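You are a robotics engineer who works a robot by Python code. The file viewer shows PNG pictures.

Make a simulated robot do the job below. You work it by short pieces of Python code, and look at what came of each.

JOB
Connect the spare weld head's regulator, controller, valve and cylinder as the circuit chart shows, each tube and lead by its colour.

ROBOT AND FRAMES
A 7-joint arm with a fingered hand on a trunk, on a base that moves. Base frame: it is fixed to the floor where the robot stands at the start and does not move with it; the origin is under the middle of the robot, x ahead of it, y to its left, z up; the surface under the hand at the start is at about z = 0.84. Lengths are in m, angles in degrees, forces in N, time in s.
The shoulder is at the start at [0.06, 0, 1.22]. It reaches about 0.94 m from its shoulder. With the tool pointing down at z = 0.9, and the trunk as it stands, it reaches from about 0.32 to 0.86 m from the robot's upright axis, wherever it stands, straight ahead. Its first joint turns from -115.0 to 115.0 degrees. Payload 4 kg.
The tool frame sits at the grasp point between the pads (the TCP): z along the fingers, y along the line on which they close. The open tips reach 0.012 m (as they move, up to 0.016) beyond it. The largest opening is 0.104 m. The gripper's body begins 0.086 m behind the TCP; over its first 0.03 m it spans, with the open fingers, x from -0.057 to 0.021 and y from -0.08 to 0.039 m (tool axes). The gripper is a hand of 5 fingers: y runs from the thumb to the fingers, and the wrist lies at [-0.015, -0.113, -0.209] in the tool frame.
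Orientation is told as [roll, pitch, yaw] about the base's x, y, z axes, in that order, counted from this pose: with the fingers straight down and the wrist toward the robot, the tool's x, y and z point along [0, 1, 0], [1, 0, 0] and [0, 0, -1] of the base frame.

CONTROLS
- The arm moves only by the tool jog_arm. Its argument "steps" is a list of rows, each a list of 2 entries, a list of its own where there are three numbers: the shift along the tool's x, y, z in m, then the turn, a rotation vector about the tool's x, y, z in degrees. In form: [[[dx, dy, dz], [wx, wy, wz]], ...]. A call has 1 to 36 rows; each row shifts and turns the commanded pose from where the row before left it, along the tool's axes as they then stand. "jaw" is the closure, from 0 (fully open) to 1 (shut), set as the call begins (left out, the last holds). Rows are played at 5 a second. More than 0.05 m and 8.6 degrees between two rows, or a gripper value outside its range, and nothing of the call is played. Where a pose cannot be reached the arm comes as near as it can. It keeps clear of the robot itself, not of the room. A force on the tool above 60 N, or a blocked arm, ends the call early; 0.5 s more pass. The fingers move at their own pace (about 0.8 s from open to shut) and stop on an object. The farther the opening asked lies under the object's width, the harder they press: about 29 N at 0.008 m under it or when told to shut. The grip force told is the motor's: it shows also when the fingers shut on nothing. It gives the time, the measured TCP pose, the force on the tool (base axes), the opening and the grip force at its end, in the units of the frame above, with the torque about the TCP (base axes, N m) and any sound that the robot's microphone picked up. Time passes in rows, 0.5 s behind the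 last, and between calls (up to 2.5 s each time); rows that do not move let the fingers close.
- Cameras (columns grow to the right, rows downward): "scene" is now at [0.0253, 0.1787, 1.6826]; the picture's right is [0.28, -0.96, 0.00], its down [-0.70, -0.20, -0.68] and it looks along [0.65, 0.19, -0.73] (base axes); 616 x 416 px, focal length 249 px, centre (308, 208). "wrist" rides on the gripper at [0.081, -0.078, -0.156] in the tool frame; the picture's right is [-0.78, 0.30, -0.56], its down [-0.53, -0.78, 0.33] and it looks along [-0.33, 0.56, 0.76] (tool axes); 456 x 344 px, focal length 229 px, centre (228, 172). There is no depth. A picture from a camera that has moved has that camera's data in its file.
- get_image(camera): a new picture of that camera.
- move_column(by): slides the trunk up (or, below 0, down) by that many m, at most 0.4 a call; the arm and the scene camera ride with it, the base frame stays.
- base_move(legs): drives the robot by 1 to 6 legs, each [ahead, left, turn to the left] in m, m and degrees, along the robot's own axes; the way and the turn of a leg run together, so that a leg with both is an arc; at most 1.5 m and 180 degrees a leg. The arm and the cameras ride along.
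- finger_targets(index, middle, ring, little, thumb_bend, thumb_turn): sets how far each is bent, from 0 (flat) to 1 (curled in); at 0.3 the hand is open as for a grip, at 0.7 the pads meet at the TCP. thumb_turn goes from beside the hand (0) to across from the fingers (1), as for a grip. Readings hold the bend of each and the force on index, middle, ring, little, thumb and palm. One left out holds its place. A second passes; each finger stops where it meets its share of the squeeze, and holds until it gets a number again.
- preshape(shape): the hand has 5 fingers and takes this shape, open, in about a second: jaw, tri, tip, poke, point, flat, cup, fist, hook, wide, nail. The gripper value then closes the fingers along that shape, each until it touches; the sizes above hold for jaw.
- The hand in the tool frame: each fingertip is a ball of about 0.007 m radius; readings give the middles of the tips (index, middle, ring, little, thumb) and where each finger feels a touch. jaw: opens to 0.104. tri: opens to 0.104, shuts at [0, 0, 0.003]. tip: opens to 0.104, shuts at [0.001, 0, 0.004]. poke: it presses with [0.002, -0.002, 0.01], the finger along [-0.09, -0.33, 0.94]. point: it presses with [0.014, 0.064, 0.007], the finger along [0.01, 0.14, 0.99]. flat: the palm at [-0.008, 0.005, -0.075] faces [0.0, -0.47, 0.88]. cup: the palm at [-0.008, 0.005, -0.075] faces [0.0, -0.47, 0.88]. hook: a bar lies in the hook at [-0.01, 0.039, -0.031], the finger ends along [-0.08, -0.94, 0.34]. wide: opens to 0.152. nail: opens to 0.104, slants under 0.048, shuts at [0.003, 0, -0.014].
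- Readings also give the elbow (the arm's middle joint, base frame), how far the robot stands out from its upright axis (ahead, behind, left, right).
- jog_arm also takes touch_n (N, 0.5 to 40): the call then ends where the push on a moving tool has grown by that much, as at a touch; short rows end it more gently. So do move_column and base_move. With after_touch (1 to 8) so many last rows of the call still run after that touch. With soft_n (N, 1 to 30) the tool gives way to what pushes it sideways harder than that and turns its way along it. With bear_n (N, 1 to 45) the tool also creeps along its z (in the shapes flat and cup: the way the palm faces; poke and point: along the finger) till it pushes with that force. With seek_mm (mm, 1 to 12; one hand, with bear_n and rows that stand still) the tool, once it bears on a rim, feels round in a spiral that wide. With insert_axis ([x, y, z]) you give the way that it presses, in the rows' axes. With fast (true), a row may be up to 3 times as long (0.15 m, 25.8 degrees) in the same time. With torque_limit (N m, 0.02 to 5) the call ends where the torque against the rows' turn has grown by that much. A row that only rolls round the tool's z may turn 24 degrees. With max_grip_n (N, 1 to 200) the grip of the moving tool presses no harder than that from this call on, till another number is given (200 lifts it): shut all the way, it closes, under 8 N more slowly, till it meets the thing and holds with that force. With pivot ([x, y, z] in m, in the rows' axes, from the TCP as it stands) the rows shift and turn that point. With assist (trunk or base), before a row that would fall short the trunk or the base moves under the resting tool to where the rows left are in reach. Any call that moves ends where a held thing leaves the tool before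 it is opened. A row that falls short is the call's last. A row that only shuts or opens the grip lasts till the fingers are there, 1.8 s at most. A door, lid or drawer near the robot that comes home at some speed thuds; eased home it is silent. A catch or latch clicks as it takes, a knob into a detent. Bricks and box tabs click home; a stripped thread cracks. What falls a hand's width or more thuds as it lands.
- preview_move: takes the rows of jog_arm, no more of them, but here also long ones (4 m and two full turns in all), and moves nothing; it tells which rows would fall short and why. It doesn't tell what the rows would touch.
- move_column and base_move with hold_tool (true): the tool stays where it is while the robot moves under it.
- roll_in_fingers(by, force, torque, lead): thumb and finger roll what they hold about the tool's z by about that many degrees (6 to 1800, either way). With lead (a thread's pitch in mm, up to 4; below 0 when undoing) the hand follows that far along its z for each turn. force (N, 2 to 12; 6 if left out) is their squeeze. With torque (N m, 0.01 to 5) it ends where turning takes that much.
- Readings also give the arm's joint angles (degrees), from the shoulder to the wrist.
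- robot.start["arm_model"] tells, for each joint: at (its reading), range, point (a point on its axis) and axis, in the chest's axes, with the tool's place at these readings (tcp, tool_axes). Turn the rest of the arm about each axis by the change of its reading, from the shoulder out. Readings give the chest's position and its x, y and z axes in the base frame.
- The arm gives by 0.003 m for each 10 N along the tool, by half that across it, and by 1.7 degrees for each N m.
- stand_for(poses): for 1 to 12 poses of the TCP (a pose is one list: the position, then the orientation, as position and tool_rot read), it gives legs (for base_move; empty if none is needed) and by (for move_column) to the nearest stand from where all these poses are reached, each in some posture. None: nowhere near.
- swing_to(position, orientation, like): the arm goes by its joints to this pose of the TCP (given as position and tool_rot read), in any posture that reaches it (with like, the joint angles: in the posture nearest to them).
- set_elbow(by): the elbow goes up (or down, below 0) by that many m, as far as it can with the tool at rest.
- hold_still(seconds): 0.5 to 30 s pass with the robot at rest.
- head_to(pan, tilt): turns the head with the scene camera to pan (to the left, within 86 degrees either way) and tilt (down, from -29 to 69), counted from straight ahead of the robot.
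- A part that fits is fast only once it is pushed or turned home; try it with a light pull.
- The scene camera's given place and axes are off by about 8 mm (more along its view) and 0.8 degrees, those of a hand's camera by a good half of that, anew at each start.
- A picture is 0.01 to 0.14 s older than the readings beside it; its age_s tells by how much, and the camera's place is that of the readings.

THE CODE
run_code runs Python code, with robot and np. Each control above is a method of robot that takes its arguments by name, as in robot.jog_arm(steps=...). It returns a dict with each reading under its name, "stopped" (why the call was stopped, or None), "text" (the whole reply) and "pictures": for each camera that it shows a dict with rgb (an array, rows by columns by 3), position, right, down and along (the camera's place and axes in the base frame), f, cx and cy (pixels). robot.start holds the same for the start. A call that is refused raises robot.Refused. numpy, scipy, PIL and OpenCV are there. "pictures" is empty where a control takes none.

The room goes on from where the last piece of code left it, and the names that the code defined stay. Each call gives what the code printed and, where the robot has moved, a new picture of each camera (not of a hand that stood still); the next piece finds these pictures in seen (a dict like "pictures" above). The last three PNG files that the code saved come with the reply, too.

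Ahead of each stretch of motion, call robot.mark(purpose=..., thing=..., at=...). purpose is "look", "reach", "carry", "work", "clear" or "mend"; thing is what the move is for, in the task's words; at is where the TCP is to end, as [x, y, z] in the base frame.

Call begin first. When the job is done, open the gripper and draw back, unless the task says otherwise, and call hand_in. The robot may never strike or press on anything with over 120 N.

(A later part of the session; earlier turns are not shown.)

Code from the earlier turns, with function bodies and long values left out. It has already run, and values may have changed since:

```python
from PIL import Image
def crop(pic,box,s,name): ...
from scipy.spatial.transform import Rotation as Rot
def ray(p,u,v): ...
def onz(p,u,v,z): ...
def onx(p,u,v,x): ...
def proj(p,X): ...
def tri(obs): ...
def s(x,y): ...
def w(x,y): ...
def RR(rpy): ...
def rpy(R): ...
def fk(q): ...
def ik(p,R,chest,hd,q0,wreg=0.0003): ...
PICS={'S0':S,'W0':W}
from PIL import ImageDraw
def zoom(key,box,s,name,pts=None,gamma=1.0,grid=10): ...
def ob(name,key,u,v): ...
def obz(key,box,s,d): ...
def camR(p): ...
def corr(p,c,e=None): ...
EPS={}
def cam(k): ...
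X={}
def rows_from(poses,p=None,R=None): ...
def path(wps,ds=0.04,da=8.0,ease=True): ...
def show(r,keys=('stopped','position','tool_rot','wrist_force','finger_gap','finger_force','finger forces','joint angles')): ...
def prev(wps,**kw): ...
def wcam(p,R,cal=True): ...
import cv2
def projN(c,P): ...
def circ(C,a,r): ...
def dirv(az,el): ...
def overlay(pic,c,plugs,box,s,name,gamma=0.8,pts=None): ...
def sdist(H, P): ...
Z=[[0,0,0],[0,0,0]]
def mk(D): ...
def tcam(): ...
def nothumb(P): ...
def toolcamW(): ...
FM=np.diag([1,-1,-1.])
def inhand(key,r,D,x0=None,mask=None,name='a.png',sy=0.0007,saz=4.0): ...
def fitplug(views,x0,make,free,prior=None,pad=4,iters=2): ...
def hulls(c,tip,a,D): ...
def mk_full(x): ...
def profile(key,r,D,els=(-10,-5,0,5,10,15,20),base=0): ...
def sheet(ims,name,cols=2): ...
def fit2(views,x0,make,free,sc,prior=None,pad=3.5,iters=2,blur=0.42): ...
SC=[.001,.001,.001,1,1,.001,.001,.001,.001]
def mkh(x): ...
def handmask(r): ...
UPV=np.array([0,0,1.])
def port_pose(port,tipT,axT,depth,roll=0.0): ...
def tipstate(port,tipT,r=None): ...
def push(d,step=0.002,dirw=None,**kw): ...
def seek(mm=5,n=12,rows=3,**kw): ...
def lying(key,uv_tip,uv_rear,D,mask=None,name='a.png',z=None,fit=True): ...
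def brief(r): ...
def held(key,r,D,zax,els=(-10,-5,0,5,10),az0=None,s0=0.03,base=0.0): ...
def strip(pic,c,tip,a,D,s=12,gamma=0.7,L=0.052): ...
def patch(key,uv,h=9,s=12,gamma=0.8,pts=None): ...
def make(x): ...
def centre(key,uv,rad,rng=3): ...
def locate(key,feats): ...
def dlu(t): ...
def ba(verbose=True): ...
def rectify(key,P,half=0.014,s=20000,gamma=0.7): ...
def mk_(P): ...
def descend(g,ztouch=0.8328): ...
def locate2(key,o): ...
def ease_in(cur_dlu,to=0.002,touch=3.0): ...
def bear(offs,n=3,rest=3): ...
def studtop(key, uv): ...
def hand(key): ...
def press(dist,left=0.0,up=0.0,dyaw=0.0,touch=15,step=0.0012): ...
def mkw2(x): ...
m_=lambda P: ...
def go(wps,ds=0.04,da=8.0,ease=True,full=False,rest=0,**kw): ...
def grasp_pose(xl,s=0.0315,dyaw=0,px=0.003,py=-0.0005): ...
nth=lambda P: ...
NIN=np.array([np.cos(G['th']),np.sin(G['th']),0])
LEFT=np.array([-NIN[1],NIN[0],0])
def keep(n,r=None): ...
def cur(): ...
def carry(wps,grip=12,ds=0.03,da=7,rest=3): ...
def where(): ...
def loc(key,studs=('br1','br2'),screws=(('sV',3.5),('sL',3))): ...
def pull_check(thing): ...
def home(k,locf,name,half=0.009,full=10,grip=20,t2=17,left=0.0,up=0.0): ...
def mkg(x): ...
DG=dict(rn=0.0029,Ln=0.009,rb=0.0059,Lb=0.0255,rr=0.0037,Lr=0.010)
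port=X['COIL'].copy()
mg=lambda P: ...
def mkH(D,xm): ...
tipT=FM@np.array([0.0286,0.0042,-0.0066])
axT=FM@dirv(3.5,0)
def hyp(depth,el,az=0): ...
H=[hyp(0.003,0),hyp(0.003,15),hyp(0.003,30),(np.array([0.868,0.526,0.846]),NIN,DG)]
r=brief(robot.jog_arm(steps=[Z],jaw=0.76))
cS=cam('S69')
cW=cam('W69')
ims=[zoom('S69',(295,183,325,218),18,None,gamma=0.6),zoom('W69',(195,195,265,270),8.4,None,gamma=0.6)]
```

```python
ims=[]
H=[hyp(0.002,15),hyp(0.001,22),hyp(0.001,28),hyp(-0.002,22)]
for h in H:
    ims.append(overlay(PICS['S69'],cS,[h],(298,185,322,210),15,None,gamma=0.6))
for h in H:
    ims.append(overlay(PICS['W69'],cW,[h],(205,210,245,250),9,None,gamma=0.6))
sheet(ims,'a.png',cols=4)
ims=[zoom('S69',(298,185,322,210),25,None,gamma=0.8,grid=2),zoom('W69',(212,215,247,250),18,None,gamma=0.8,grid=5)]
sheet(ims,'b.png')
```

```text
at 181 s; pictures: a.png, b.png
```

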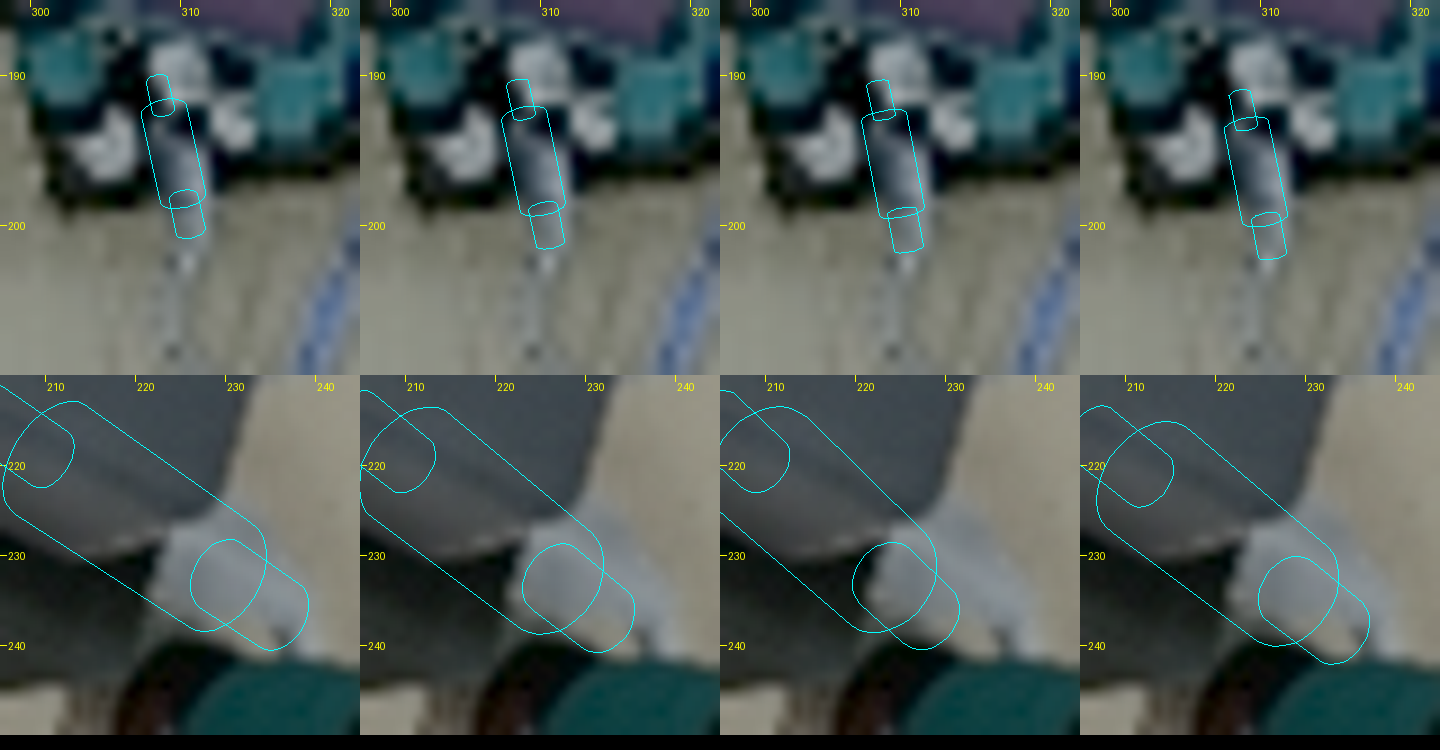

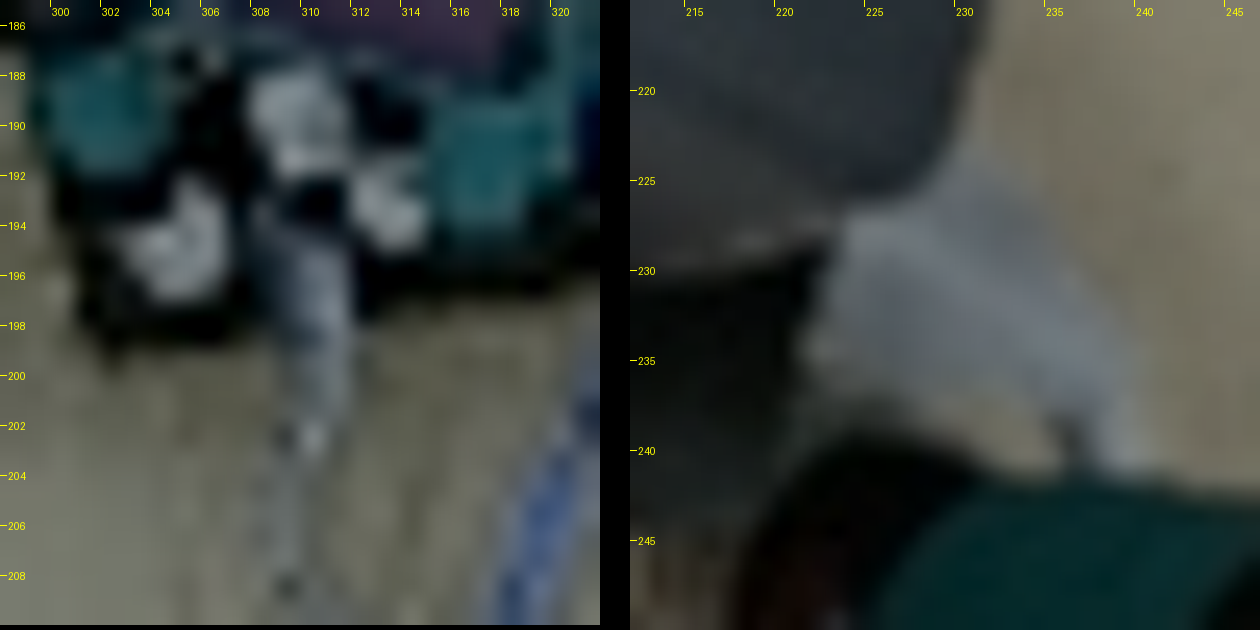

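```python
def plug_pose(tip,a,tipT,axT):
    at=np.array(axT)/np.linalg.norm(axT);y=np.array([0,1.,0]);y=y-(y@at)*at;y/=np.linalg.norm(y)
    Bt=np.c_[at,y,np.cross(at,y)]
    a=np.array(a)/np.linalg.norm(a);yw=np.cross(a,UPV);yw/=np.linalg.norm(yw)
    Bw=np.c_[a,yw,np.cross(a,yw)];R=Bw@Bt.T
    return np.array(tip)-R@np.array(tipT),R
print(plug_pose(port,NIN,tipT,axT)[0],port_pose(port,tipT,axT,0)[0])
tipT=np.array([0.027,-0.003,0.003]);axT=FM@dirv(3.0,0)
a_=dirv(3.84+2.5,20);p_,R_=plug_pose(port+a_*0.001,a_,tipT,axT);print(p_,rpy(R_))
prev([(p_,R_)],ds=0.01,da=5)
```

```text
[0.8462 0.5221 0.8916] [0.8462 0.5221 0.8916]
[0.8495 0.522  0.8789] [ 19.9748   1.0256 -86.4794]
6 every row is in reach
fingertips at the last pose, as now bent (base frame): [[0.851, 0.505, 0.876], [0.824, 0.524, 0.922], [0.806, 0.527, 0.924], [0.793, 0.527, 0.927], [0.848, 0.544, 0.878]]
at 181 s; pictures: scene, wrist
```

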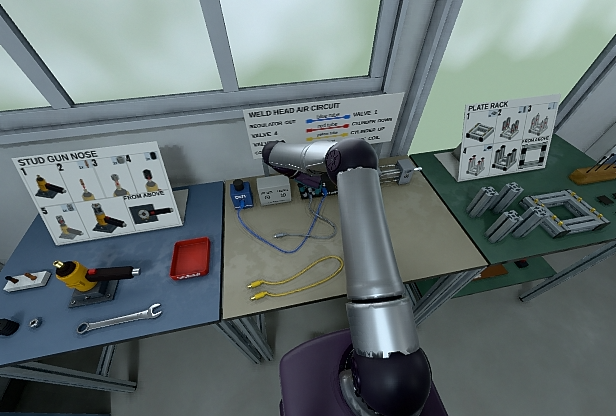

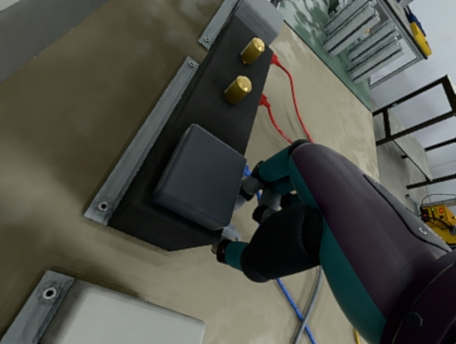

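```python
r=go([(p_,R_)],ds=0.01,da=5,rest=1,full=True)
keep(70);loc('W70',screws=());d=where()
cS=cam('S70');cW=cam('W70')
h=(port+a_*0.001,a_,DG)
ims=[overlay(PICS['S70'],cS,[h],(295,183,325,213),20,None,gamma=0.6),overlay(PICS['W70'],cW,[h],(185,185,255,255),8.5,None,gamma=0.6)]
sheet(ims,'a.png')
```

```text
time: 182.2
position: [0.8482, 0.5226, 0.8804]
tool_rot: [19.7, 1.1, -86.6]
wrist_force: [-0.1, -0.2, -0.9]
wrist_torque: [0.0, 0.0, -0.01]
finger_gap: 0.0241
finger_force: 0.1
finger forces: [0.0, 0.0, 0.0, 0.0, 0.0, 0.0]
fingertips: [[0.0006, 0.0188, 0.0043], [-0.009, -0.003, -0.0474], [-0.0252, -0.0072, -0.0541], [-0.0362, -0.0076, -0.0619], [-0.0001, -0.0205, 0.0033]]
['br1', 'br2'] W70 shift [ 0.7  0.5 -0.5] [ 0.09 -0.03  0.08] TCP [0.8491 0.5242 0.8798] [ 19.7   1.2 -86.5] [array([-0.4,  0.1]), array([-0.3,  0.1])]
tip [0.6 2.2 1.2] (reading [-0.3  0.6  1.7] ) force [-0.1 -0.2 -0.9]
at 182 s; pictures: scene, wrist, a.png
```

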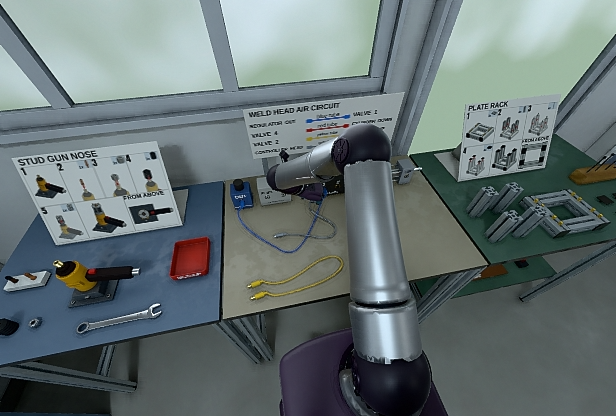

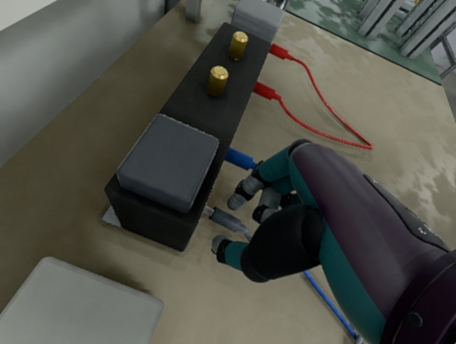

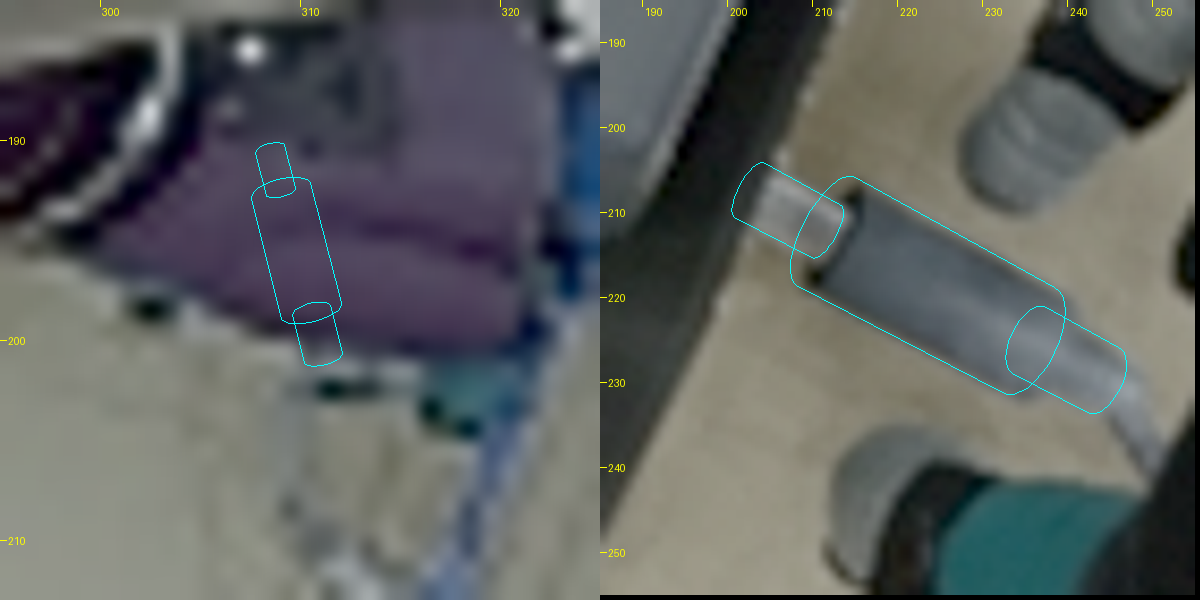

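```python
c70=cam('W70');c69=cam('W69')
m70=lambda P:(P[:,0]+0.47*(P[:,1]-207)>205.5)&(np.hypot(P[:,0]-234,P[:,1]-202)>9.5)&(P[:,0]<246)
m69=lambda P:(P[:,0]>225)&(P[:,1]>226.5)&(P[:,1]<239)|((P[:,0]>232)&(P[:,1]<239))
for el in (10,15,20,25,30):
  x0=np.r_[port,6.3,el]
  x,c_=fit2([(PICS['W70'],c70,m70)],x0,mk(DG),[0,1,3],SC);print('1view',dlu(x[:3]),x[3:].round(1),round(c_,1))
x0=np.r_[port,6.3,20]
x,c_=fit2([(PICS['W70'],c70,m70),(PICS['W69'],c69,m69)],x0,mk(DG),[0,1,2,3,4],SC);print(dlu(x[:3]),x[3:].round(1),round(c_,1))
h=mk(DG)(x)
ims=[overlay(PICS['W69'],c69,[h],(200,200,250,250),10,None,gamma=0.6),overlay(PICS['W70'],c70,[h],(195,195,255,245),10,None,gamma=0.6),overlay(PICS['S69'],cam('S69'),[h],(298,185,322,210),20,None,gamma=0.6),zoom('W70',(195,195,225,220),20,None,gamma=0.6)]
sheet(ims,'a.png');print(c70['position'],dlu(c70['position']))
```

```text
1view [ 0.8 -0.2  0. ] [ 2.7 10. ] 390.9
1view [ 0.4 -0.2  0. ] [ 4.6 15. ] 370.7
1view [-0.2  0.   0. ] [ 6.7 20. ] 378.6
1view [-0.9  0.3  0. ] [ 9.2 25. ] 391.3
1view [-1.7  0.5  0. ] [12.1 30. ] 403.3
[ -0.1  -3.8 -10.1] [ 3.3 11.8] 320.6
[0.8739 0.598  1.0612] [  3.9  71.4 176.2]
at 182 s; pictures: a.png
```

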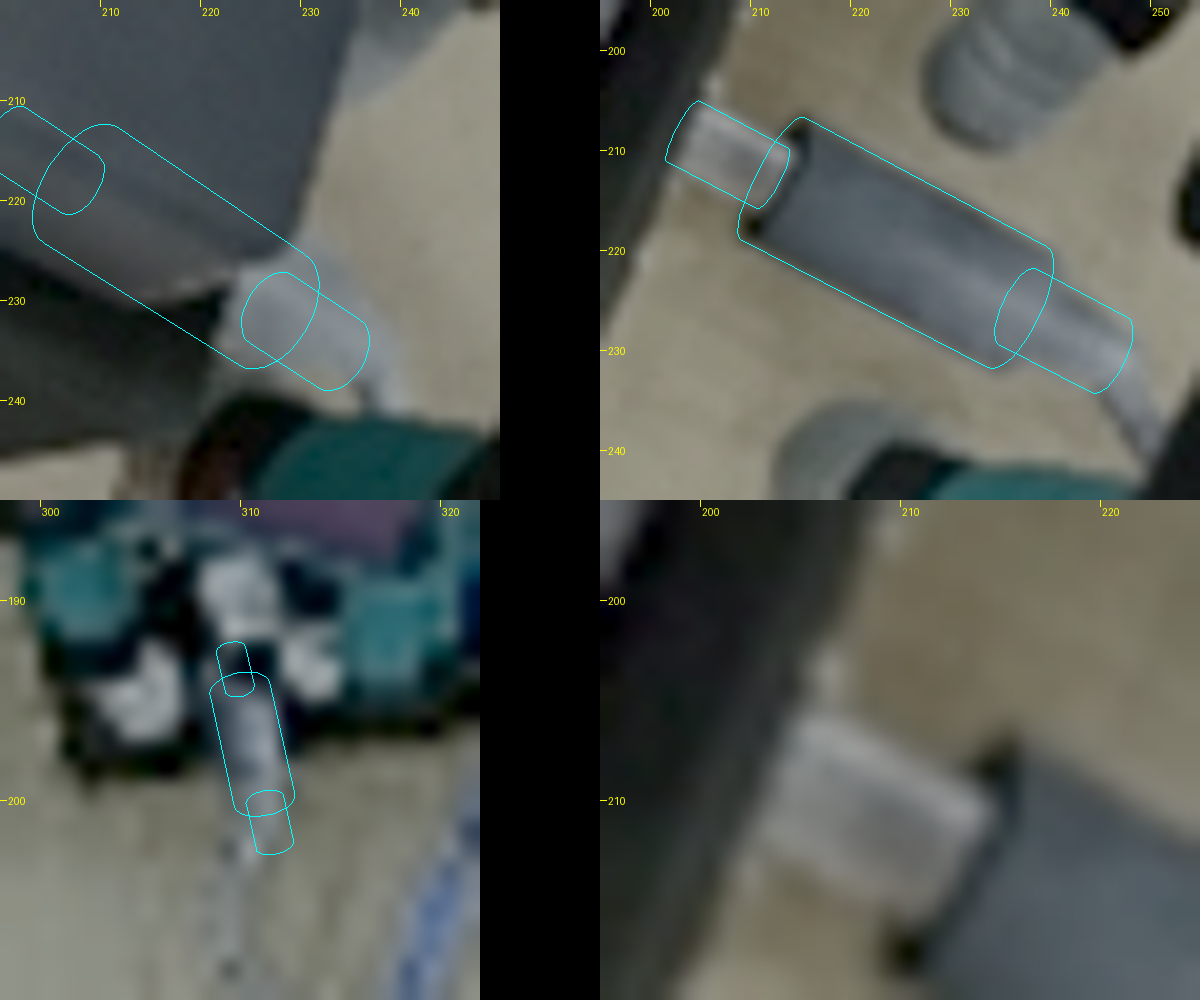

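```python
ims=[zoom('W69',(220,218,248,246),21,None,gamma=0.9,grid=2),zoom('W70',(228,213,256,241),21,None,gamma=0.9,grid=2)]
sheet(ims,'a.png')
```

```text
at 182 s; pictures: a.png
```

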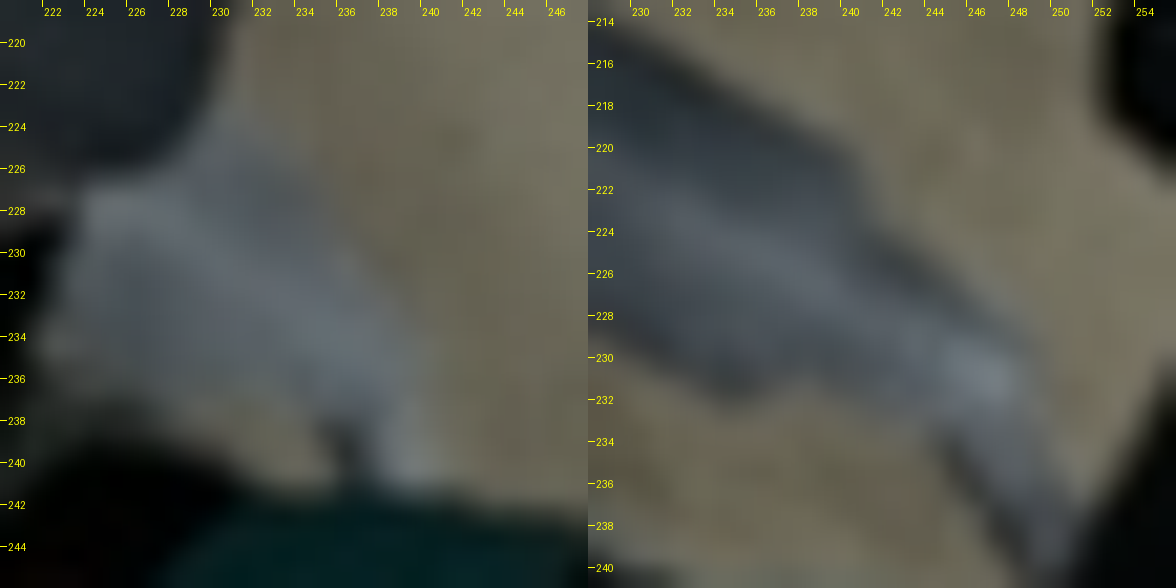

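```python
for a,b in (((235.0,238.0),(244.0,233.3)),((234.5,226),(240.5,220.5)),((237,235.5),(246.3,231))):
    P,e=tri([(c69,*a),(c70,*b)]);print(dlu(P),e,proj(cam('S69'),P))
P,e=tri([(c69,237,235.5),(c70,246.3,231),(cam('S69'),310.5,201.8)]);print(dlu(P),e)
p,R=cur();print('tail in tool',R.T@(P-p))
for el in (12,15,18,21):
    x0=np.r_[port,6.3,el];x,c_=fit2([(PICS['W70'],c70,m70)],x0,mk(DG),[0,1,3],SC);t,a,_=mk(DG)(x)
    print(el,dlu(t),dlu(t-a*0.0445),proj(c69,t-a*0.0445),proj(cam('S69'),t-a*0.0445),'tool: tip',R.T@(t-p),'grip',R.T@(t-a*0.026-p))
```

```text
[-41.    1.7 -12.4] [array([-0.3,  0.6]), array([ 0.2, -0.6])] [310.3057 200.7386]
[-33.6  -5.8  -6.5] [array([-0.4,  0.8]), array([ 0.3, -0.9])] [311.8257 197.9844]
[-42.4  -1.2 -12.3] [array([-0.3,  0.7]), array([ 0.3, -0.8])] [311.1159 200.8824]
[-43.4  -0.8 -14.5] [array([-1. ,  1.9]), array([0.4, 0.8]), array([ 0.6, -0.3])]
tail in tool [-0.0197  0.0005  0.0028]
12 [ 0.7 -0.2  0. ] [-42.9   0.1  -9.3] [238.688  237.3461] [310.8113 200.4801] tool: tip [ 0.0267 -0.0006  0.0041] grip [ 0.0009 -0.0005  0.0006]
15 [ 0.4 -0.2  0. ] [-42.6  -0.7 -11.5] [237.1733 236.6829] [310.9967 200.7914] tool: tip [ 0.0264 -0.0006  0.004 ] grip [ 0.0005 -0.      0.0018]
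18 [ 0.1 -0.   0. ] [-42.2  -1.5 -13.8] [235.6678 236.0171] [311.1771 201.0875] tool: tip [ 0.0261 -0.0007  0.0039] grip [0.0002 0.0004 0.0031]
21 [-0.4  0.1  0. ] [-41.8  -2.3 -15.9] [234.2025 235.2613] [311.3753 201.3652] tool: tip [ 0.0257 -0.0009  0.0037] grip [-0.0002  0.0009  0.0043]
at 182 s; pictures: none, as the robot has not moved
```

```python
r=robot.jog_arm(steps=[[[0.0005,0.002,-0.0003],[0,0,0]]])
r=brief(robot.jog_arm(steps=[Z]*3,jaw=1.0,max_grip_n=7))
keep(71);loc('W71',screws=());d=where()
c71=cam('W71')
m71=lambda P:(P[:,0]+0.47*(P[:,1]-207)>205.5)&(P[:,0]<222)
ims=[zoom('W70',(190,190,260,255),8.5,None,gamma=0.6),zoom('W71',(190,190,260,255),8.5,None,gamma=0.6)]
sheet(ims,'a.png')
```

```text
time: 184.4
position: [0.8488, 0.52, 0.8805]
tool_rot: [19.7, 1.1, -86.6]
wrist_force: [-0.8, -0.1, 0.1]
mean force: [-0.44, -0.05, 0.12]
wrist_torque: [-0.03, 0.0, 0.04]
finger_gap: 0.0051
finger_force: 6.8
finger forces: [7.6, 0.0, 0.1, 0.0, 7.6, 0.0]
fingertips: [[0.0012, 0.0102, 0.0052], [-0.0095, -0.0033, -0.0526], [-0.0254, -0.007, -0.0604], [-0.0354, -0.0067, -0.0668], [0.0006, -0.0114, 0.0028]]
touch: [[0.0008, 0.0064, 0.0028], -, -, -, [0.0, -0.0058, 0.0014]]
['br1', 'br2'] W71 shift [ 1.6  0.8 -0.6] [ 0.12 -0.1   0.18] TCP [0.8491 0.5213 0.8798] [ 19.8   1.2 -86.3] [array([-1. ,  0.1]), array([-0.5,  0.1])]
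tip [ 0.5 -0.6  1.1] (reading [ 0.1 -2.   1.8] ) force [-0.4 -0.   0.1]
at 184 s; pictures: scene, wrist, a.png
```

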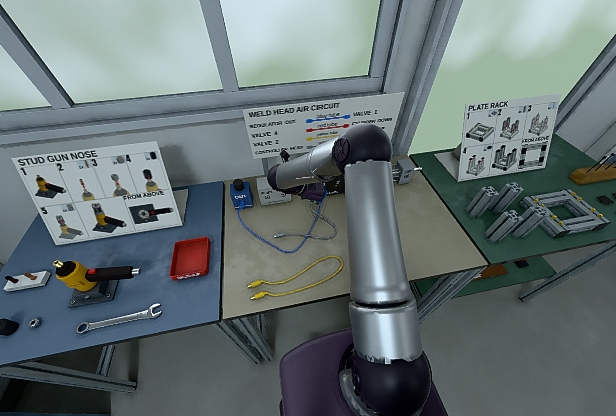

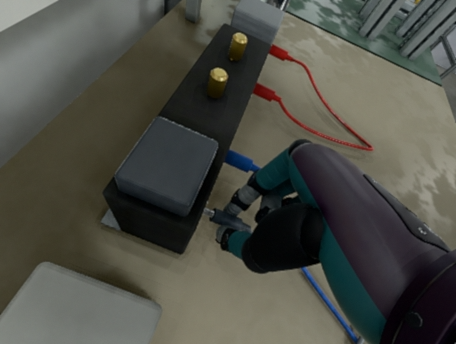

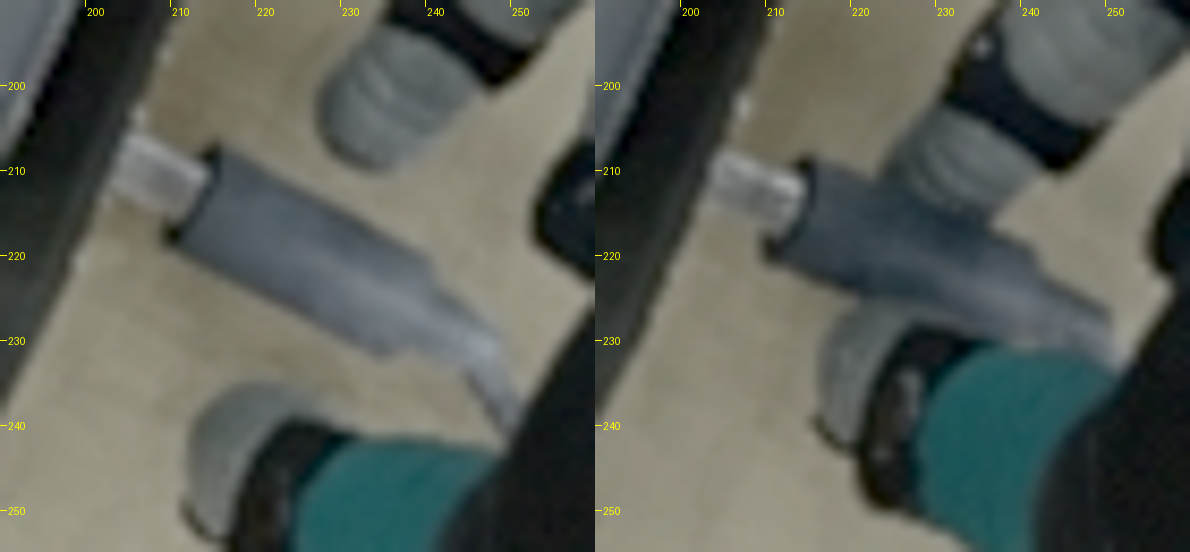

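```python
m71=lambda P:(P[:,0]+0.47*(P[:,1]-207)>205.5)&(np.hypot(P[:,0]-232,P[:,1]-208)>9.5)&(P[:,1]<224.5+np.maximum(0,P[:,0]-228)*0.4)&(P[:,0]<248)
p,R=cur()
for el in (9,12,15,18,21):
    x0=np.r_[port,10,el];x,c_=fit2([(PICS['W71'],c71,m71)],x0,mk(DG),[0,1,3],SC);t,a,_=mk(DG)(x)
    print(el,round(c_),x[3].round(1),dlu(t),'tool: tip',R.T@(t-p),'grip',R.T@(t-a*0.0255-p),'ax',R.T@a)
    if el==15: h=(t,a,DG)
overlay(PICS['W71'],c71,[h],(195,195,255,245),14,'a.png',gamma=0.6);
```

```text
9 519 7.1 [-0.3 -1.1  0. ] tool: tip [ 0.0259 -0.0025  0.0038] grip [ 0.0009 -0.0009 -0.001 ] ax [ 0.9802 -0.0619  0.1879]
12 497 8.6 [-0.4 -1.   0. ] tool: tip [ 0.0258 -0.0026  0.0038] grip [ 0.0006 -0.0004  0.0003] ax [ 0.9868 -0.0874  0.1361]
15 496 9.9 [-0.7 -1.   0. ] tool: tip [ 0.0256 -0.0026  0.0037] grip [0.0003 0.0002 0.0016] ax [ 0.9903 -0.1106  0.0838]
18 508 11.5 [-1.  -0.9  0. ] tool: tip [ 0.0253 -0.0026  0.0036] grip [0.     0.0008 0.0028] ax [ 0.9903 -0.1356  0.0309]
21 543 13.1 [-1.4 -0.9  0. ] tool: tip [ 0.0249 -0.0027  0.0035] grip [-0.0003  0.0014  0.004 ] ax [ 0.9868 -0.1606 -0.0222]
at 184 s; pictures: a.png
```

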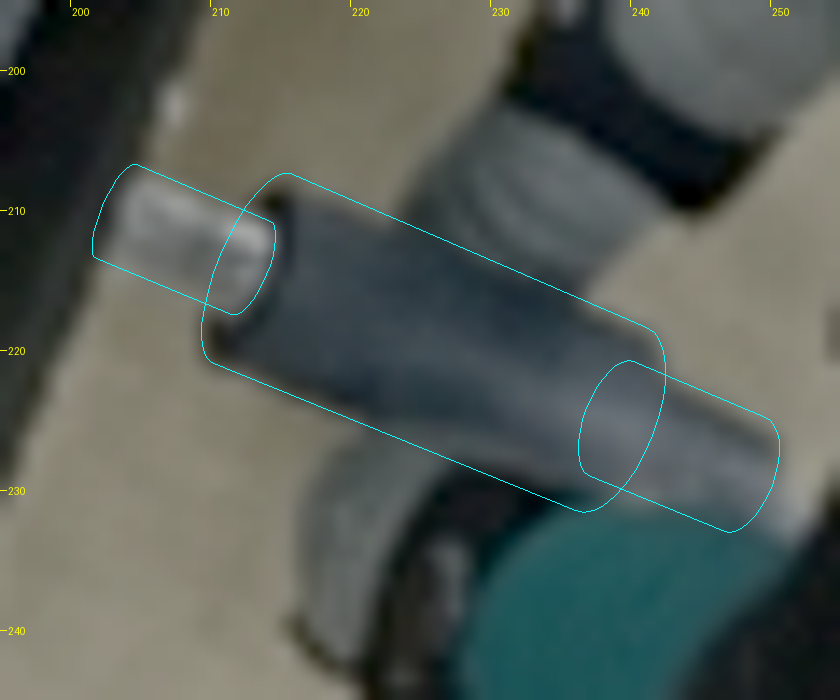

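```python
L=[]
for k in PICS:
    if k[0]!='W':continue
    try:c=cam(k)
    except Exception as e: continue
    v=X['COIL']-c['position'];dist=np.linalg.norm(v);cs=v@NIN/dist
    if v@c['along']<=0:continue
    u=proj(c,X['COIL'])
    if 5<u[0]<451 and 5<u[1]<339 and cs>0.15: L.append((k,round(dist,3),round(cs,2),u.round(),k in EPS))
for l in L:print(l)
```

```text
('W1', np.float64(0.537), np.float64(0.44), array([241., 211.]), True)
('W2', np.float64(0.463), np.float64(0.51), array([273., 201.]), True)
('W3', np.float64(0.279), np.float64(0.34), array([100., 135.]), True)
('W40', np.float64(0.283), np.float64(0.53), array([168., 113.]), True)
('W41', np.float64(0.396), np.float64(0.8), array([359., 176.]), True)
('W42', np.float64(0.386), np.float64(0.82), array([379., 169.]), False)
('W43', np.float64(0.386), np.float64(0.82), array([379., 169.]), False)
('W50', np.float64(0.35), np.float64(0.59), array([224., 116.]), False)
('W51', np.float64(0.412), np.float64(0.86), array([361., 159.]), False)
('W52', np.float64(0.405), np.float64(0.88), array([375., 151.]), False)
('W53', np.float64(0.404), np.float64(0.88), array([376., 152.]), False)
('W64', np.float64(0.629), np.float64(0.25), array([199., 195.]), False)
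at 184 s; pictures: none, as the robot has not moved
```

```python
def rect(k,P0,l=(0.03,-0.14),z=(0.03,-0.03),s=6000,gamma=0.6,marks=('COIL','V1','V2')):
    c=cam(k);W_=int((l[0]-l[1])*s);H_=int((z[0]-z[1])*s)
    A,B=np.meshgrid(l[0]-(np.arange(W_)+.5)/s,z[0]-(np.arange(H_)+.5)/s)
    P=P0+A[...,None]*LEFT+B[...,None]*UPV;uv=projN(c,P.reshape(-1,3)).reshape(H_,W_,2)-0.5
    im=cv2.remap((255*(PICS[k]['rgb']/255.)**gamma).astype(np.uint8),uv[...,0].astype(np.float32),uv[...,1].astype(np.float32),cv2.INTER_CUBIC)
    im=Image.fromarray(im);d=ImageDraw.Draw(im);d.text((2,2),k,fill=(255,255,0))
    for m in marks:
        q=X[m]-P0;x=(l[0]-q@LEFT)*s;y=(z[0]-q[2])*s
        d.line([(x-5,y),(x+5,y)],fill=(0,255,0));d.line([(x,y-5),(x,y+5)],fill=(0,255,0))
    return im
sheet([rect(k,X['COIL'],z=(0.02,-0.02),s=7000) for k in ('W3','W40','W41','W2','S1')],'a.png',cols=1)
```

```text
at 184 s; pictures: a.png
```

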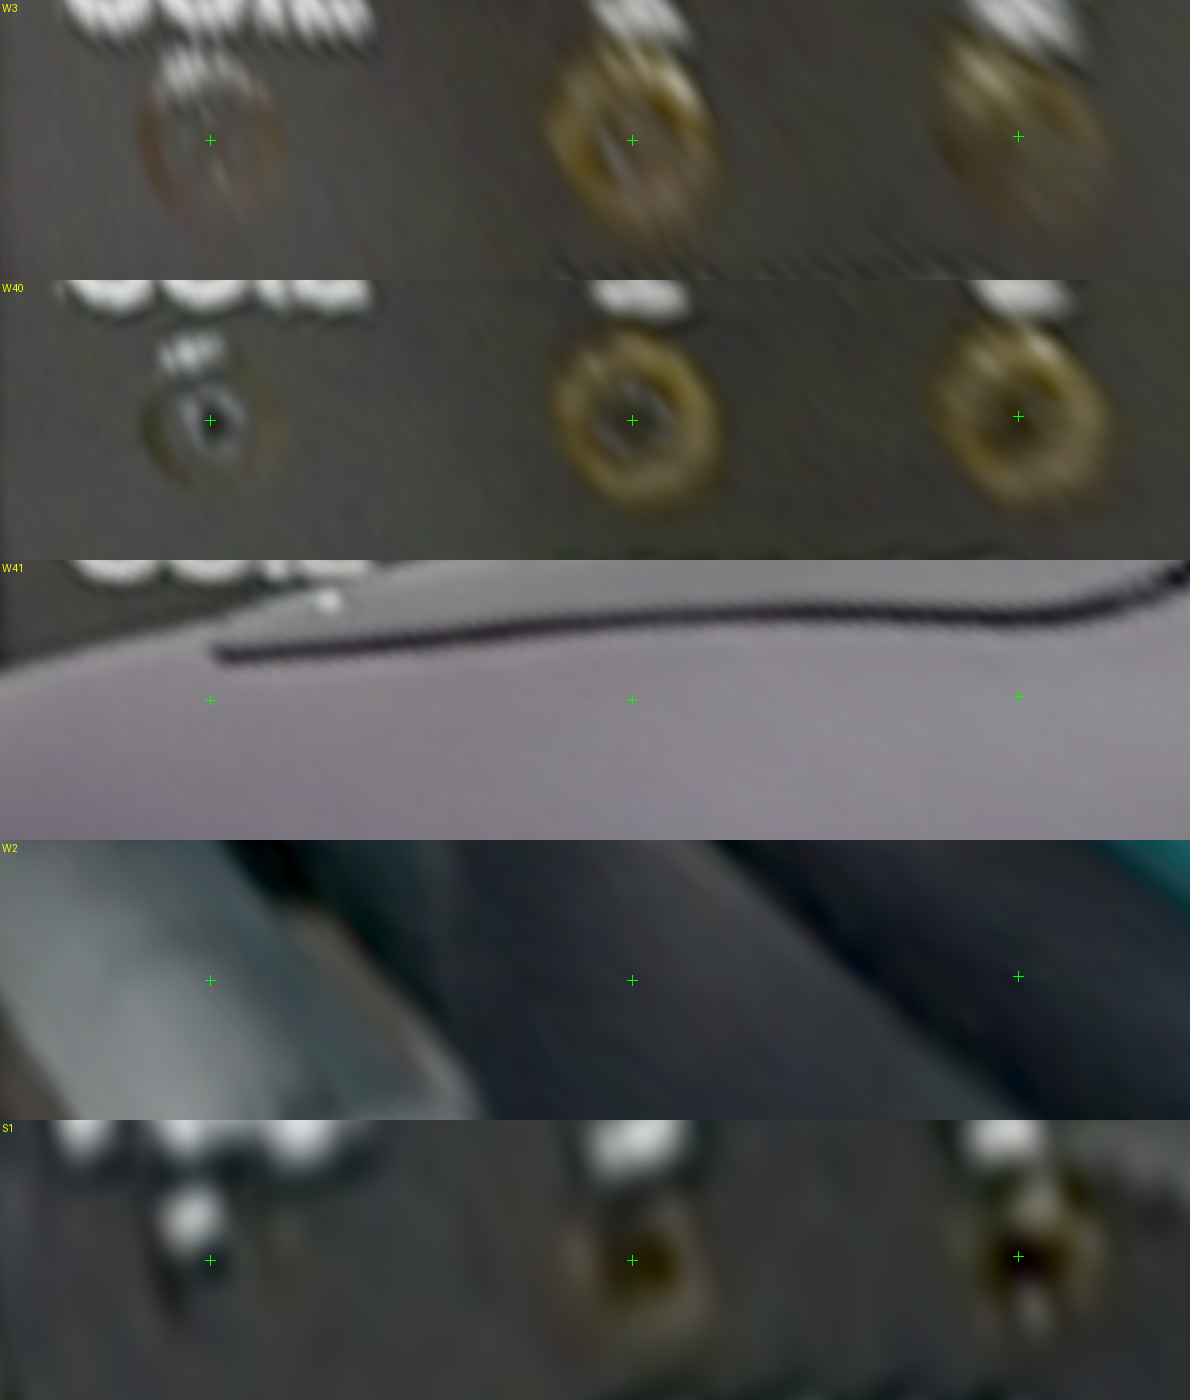

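```python
tipT=np.array([0.0257,-0.0023,0.0037]);axT=np.array([0.991,-0.085,0.10]);axT/=np.linalg.norm(axT)
p,R=cur();t0=p+R@tipT;print(dlu(t0))
p_,R_=plug_pose(port+NIN*0.0005,NIN,tipT,axT);print(p_,rpy(R_))
dR=Rot.from_matrix(R_@R.T).as_rotvec();poses=[]
for f_ in (0.15,0.38,0.62,0.85,1.0):
    Ri=Rot.from_rotvec(dR*f_).as_matrix()@R;poses.append((t0+(port+NIN*0.0005-t0)*f_-Ri@tipT,Ri))
robot.mark(purpose="work",thing="press the grey lead's plug into VALVE COIL",at=[float(a) for a in p_+NIN*0.008])
r=brief(robot.jog_arm(steps=rows_from(poses)+[Z]*2,max_grip_n=12))
keep(72);loc('W72',screws=());d=where()
overlay(PICS['W72'],toolcamW(),[(FM@tipT,FM@axT,DG)],(190,190,260,250),14,'a.png',gamma=0.6);
```

```text
[-0.5 -1.3  0. ]
[0.8493 0.5246 0.8861] [  5.7621   0.     -91.0334]
time: 186.2
position: [0.8479, 0.525, 0.887]
tool_rot: [5.7, 0.0, -91.3]
wrist_force: [-0.9, -0.8, -0.2]
mean force: [-0.9, -0.8, -0.38]
wrist_torque: [-0.02, -0.01, 0.0]
finger_gap: 0.0022
finger_force: 11.7
finger forces: [12.1, 0.0, 0.1, 0.1, 11.0, 0.0]
fingertips: [[0.0026, 0.0112, 0.0046], [-0.0094, -0.002, -0.0582], [-0.0251, -0.0038, -0.065], [-0.0368, -0.0062, -0.0701], [0.0013, -0.0104, 0.0028]]
touch: [[0.002, 0.0075, 0.0038], -, -, -, [0.0007, -0.0053, 0.0031]]
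['br1', 'br2'] W72 shift [ 0.4  0.3 -0.5] [ 0.07 -0.03  0.04] TCP [0.8494 0.5255 0.8863] [  5.9   0.1 -91.2] [array([-0.5,  0. ]), array([-0.1,  0.1])]
tip [0.7 0.8 0.3] (reading [-0.9  0.3  0.9] ) force [-1.  -0.7 -0.4]
at 186 s; pictures: scene, wrist, a.png
```

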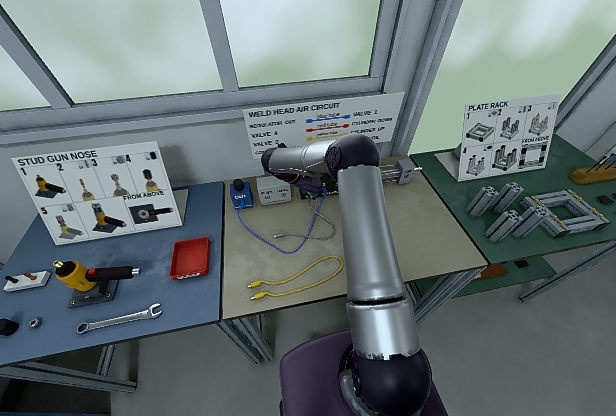

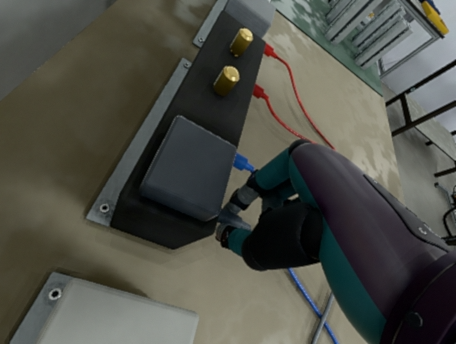

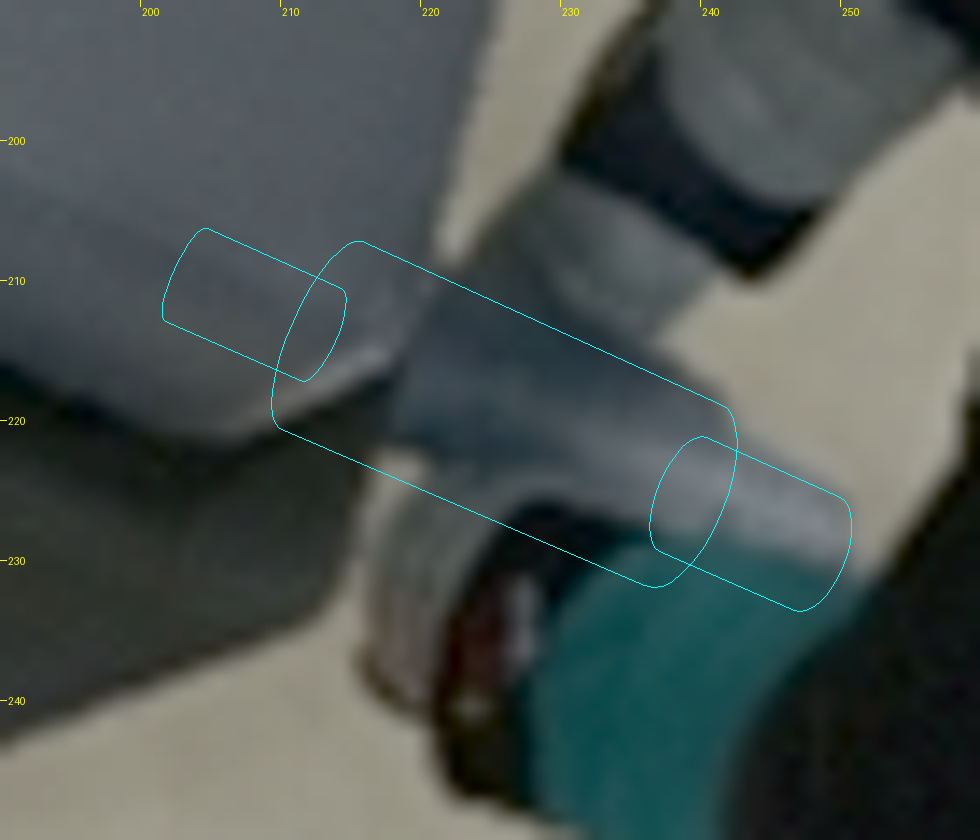

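```python
tipT=np.array([0.026,-0.001,0.0037])
r=press(0.005,touch=7,step=0.001)
keep(73);loc('W73',screws=());d=where()
ims=[zoom(k,(210,200,260,245),12,None,gamma=0.6) for k in ('W72','W73')]
sheet(ims,'a.png')
```

```text
time: 187.7
position: [0.8511, 0.5236, 0.8867]
tool_rot: [5.6, -0.1, -91.4]
wrist_force: [-6.4, -0.6, -0.3]
mean force: [-6.51, -0.79, -0.54]
wrist_torque: [0.03, 0.05, -0.04]
finger_gap: 0.0023
finger_force: 12.6
finger forces: [12.0, 0.0, 0.0, 0.0, 11.2, 0.0]
fingertips: [[0.0026, 0.0112, 0.0046], [-0.0094, -0.002, -0.0582], [-0.0251, -0.0038, -0.065], [-0.0368, -0.0062, -0.0701], [0.0, -0.0095, 0.003]]
touch: [[0.0004, 0.0069, 0.0041], -, -, -, [0.0009, -0.0049, 0.0021]]
['br1', 'br2'] W73 shift [ 0.6  0.5 -0.9] [ 0.13 -0.05  0.05] TCP [0.8528 0.5248 0.886 ] [  5.8   0.1 -91.3] [array([-0.7,  0.1]), array([-0.1,  0.3])]
tip [ 4.2 -1.5 -0.1] (reading [ 2.4 -2.6  0.6] ) force [-6.5 -0.4 -0.5]
at 188 s; pictures: scene, wrist, a.png
```

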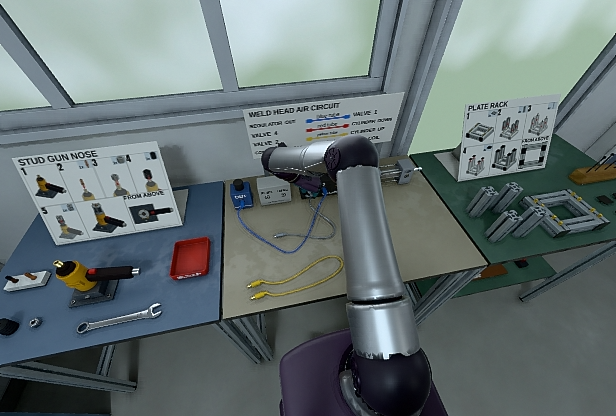

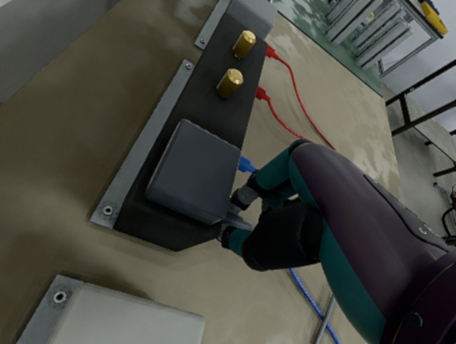

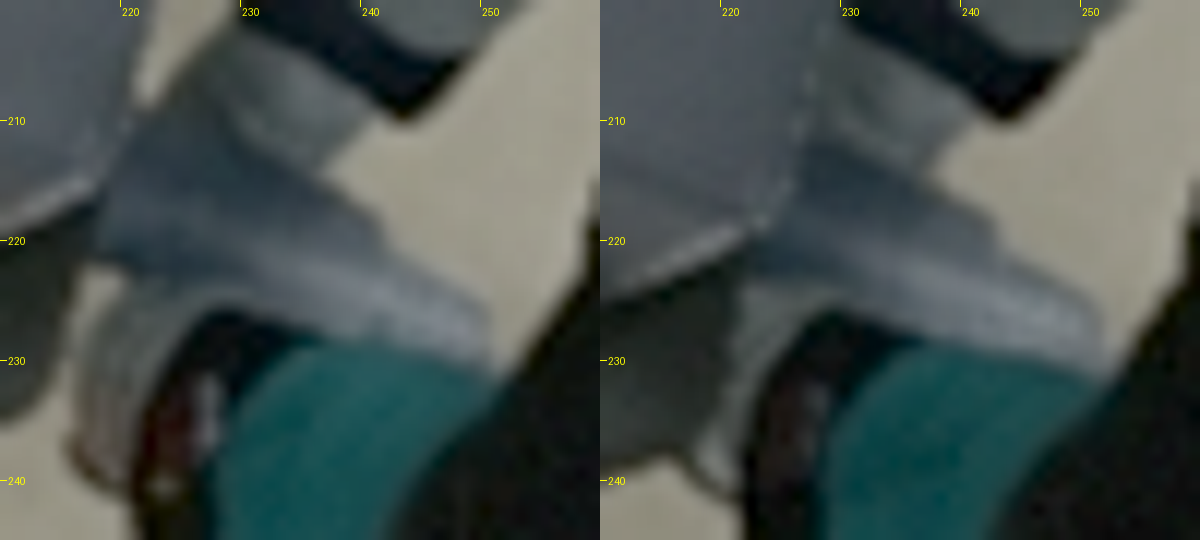

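```python
p,R=cur()
r=brief(robot.jog_arm(steps=rows_from([(p+LEFT*0.0004,R),(p+LEFT*0.0006,R)])+rows_from([(p+NIN*0.001*i,R) for i in range(1,9)])+[Z]*2,max_grip_n=20,touch_n=13))
keep(74);loc('W74',screws=());d=where()
ims=[zoom(k,(210,200,260,245),12,None,gamma=0.6) for k in ('W73','W74')]
sheet(ims,'a.png')
```

```text
time: 190.3
position: [0.8582, 0.5263, 0.8855]
tool_rot: [5.5, -0.1, -91.4]
wrist_force: [-9.9, -0.6, -0.9]
mean force: [-10.31, -0.78, -1.39]
wrist_torque: [0.0, -0.01, -0.05]
finger_gap: 0.0025
finger_force: 20.0
finger forces: [19.5, 0.1, 0.1, 0.0, 18.0, 0.0]
fingertips: [[0.0007, 0.0109, 0.0051], [-0.0094, -0.002, -0.0582], [-0.0251, -0.0038, -0.065], [-0.0368, -0.0062, -0.0701], [-0.0008, -0.0088, 0.0021]]
touch: [[0.0012, 0.0061, 0.0033], -, -, -, [-0.0004, -0.0051, 0.002]]
heard: snap
['br1', 'br2'] W74 shift [ 0.2  0.5 -0.9] [ 0.14 -0.03  0.01] TCP [0.859  0.5259 0.8853] [  5.5   0.1 -91.4] [array([-0.5,  0.3]), array([-0.2,  0.3])]
tip [10.5 -0.9 -0.9] (reading [ 9.7 -0.4 -0.7] ) force [-10.3  -0.1  -1.4]
at 190 s; pictures: scene, wrist, a.png
```

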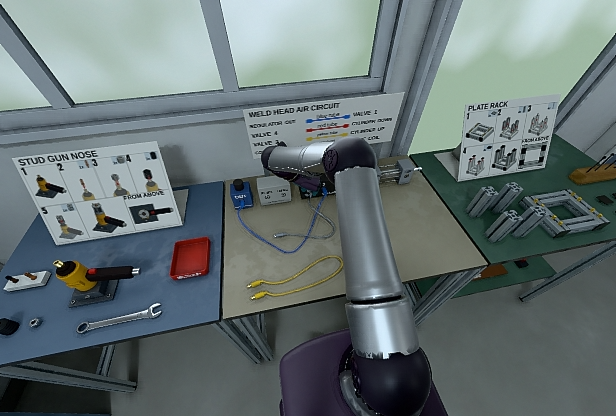

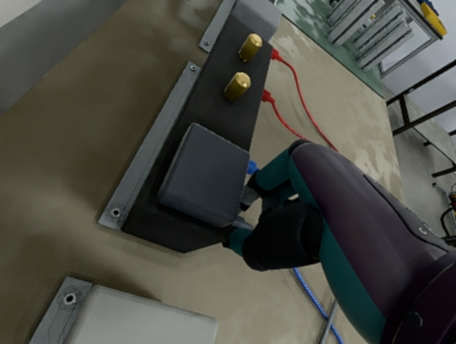

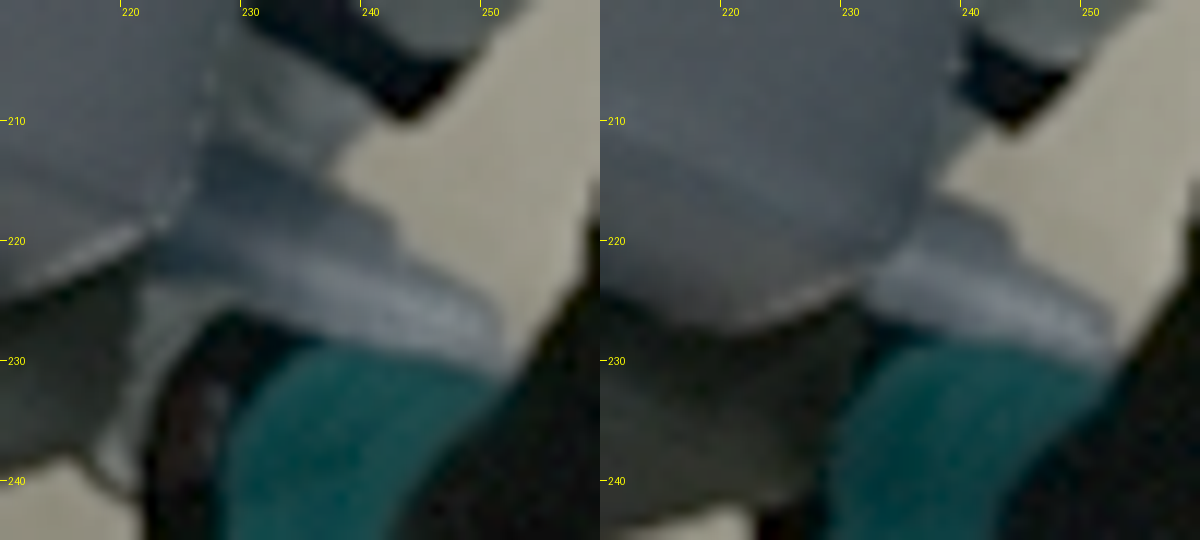

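```python
p,R=cur()
robot.mark(purpose="work",thing="light pull on the grey lead's plug in VALVE COIL",at=[float(a) for a in p-NIN*0.003])
r=push(-0.0062,step=0.002,rest=2)
keep(75);loc('W75',screws=());d=where()
ims=[overlay(PICS[k],cam(k),[(port+NIN*0.009,NIN,DG)],(210,200,260,245),12,None,gamma=0.6) for k in ('W74','W75')]
sheet(ims,'a.png')
```

```text
time: 191.4
position: [0.8566, 0.5256, 0.885]
tool_rot: [6.0, 0.1, -91.3]
wrist_force: [-0.7, 0.3, -2.4]
mean force: [-1.69, -0.58, -2.43]
wrist_torque: [0.02, -0.02, 0.04]
finger_gap: 0.0025
finger_force: 20.0
finger forces: [19.8, 0.0, 0.1, 0.1, 18.3, 0.0]
fingertips: [[0.0007, 0.0109, 0.0051], [-0.0094, -0.002, -0.0582], [-0.0251, -0.0038, -0.065], [-0.0368, -0.0062, -0.0701], [0.0007, -0.0087, 0.0032]]
touch: [[0.0006, 0.0058, 0.0032], -, -, -, [0.0022, -0.0046, 0.0025]]
['br1', 'br2'] W75 shift [-0.   0.5 -0.8] [ 0.11 -0.01 -0.02] TCP [0.8575 0.526  0.8853] [  5.8   0.1 -91.3] [array([-0.5,  0.3]), array([0.1, 0.3])]
tip [ 9.  -0.6 -0.7] (reading [ 8. -1. -1.] ) force [-1.7 -0.5 -2.4]
at 191 s; pictures: scene, wrist, a.png
```

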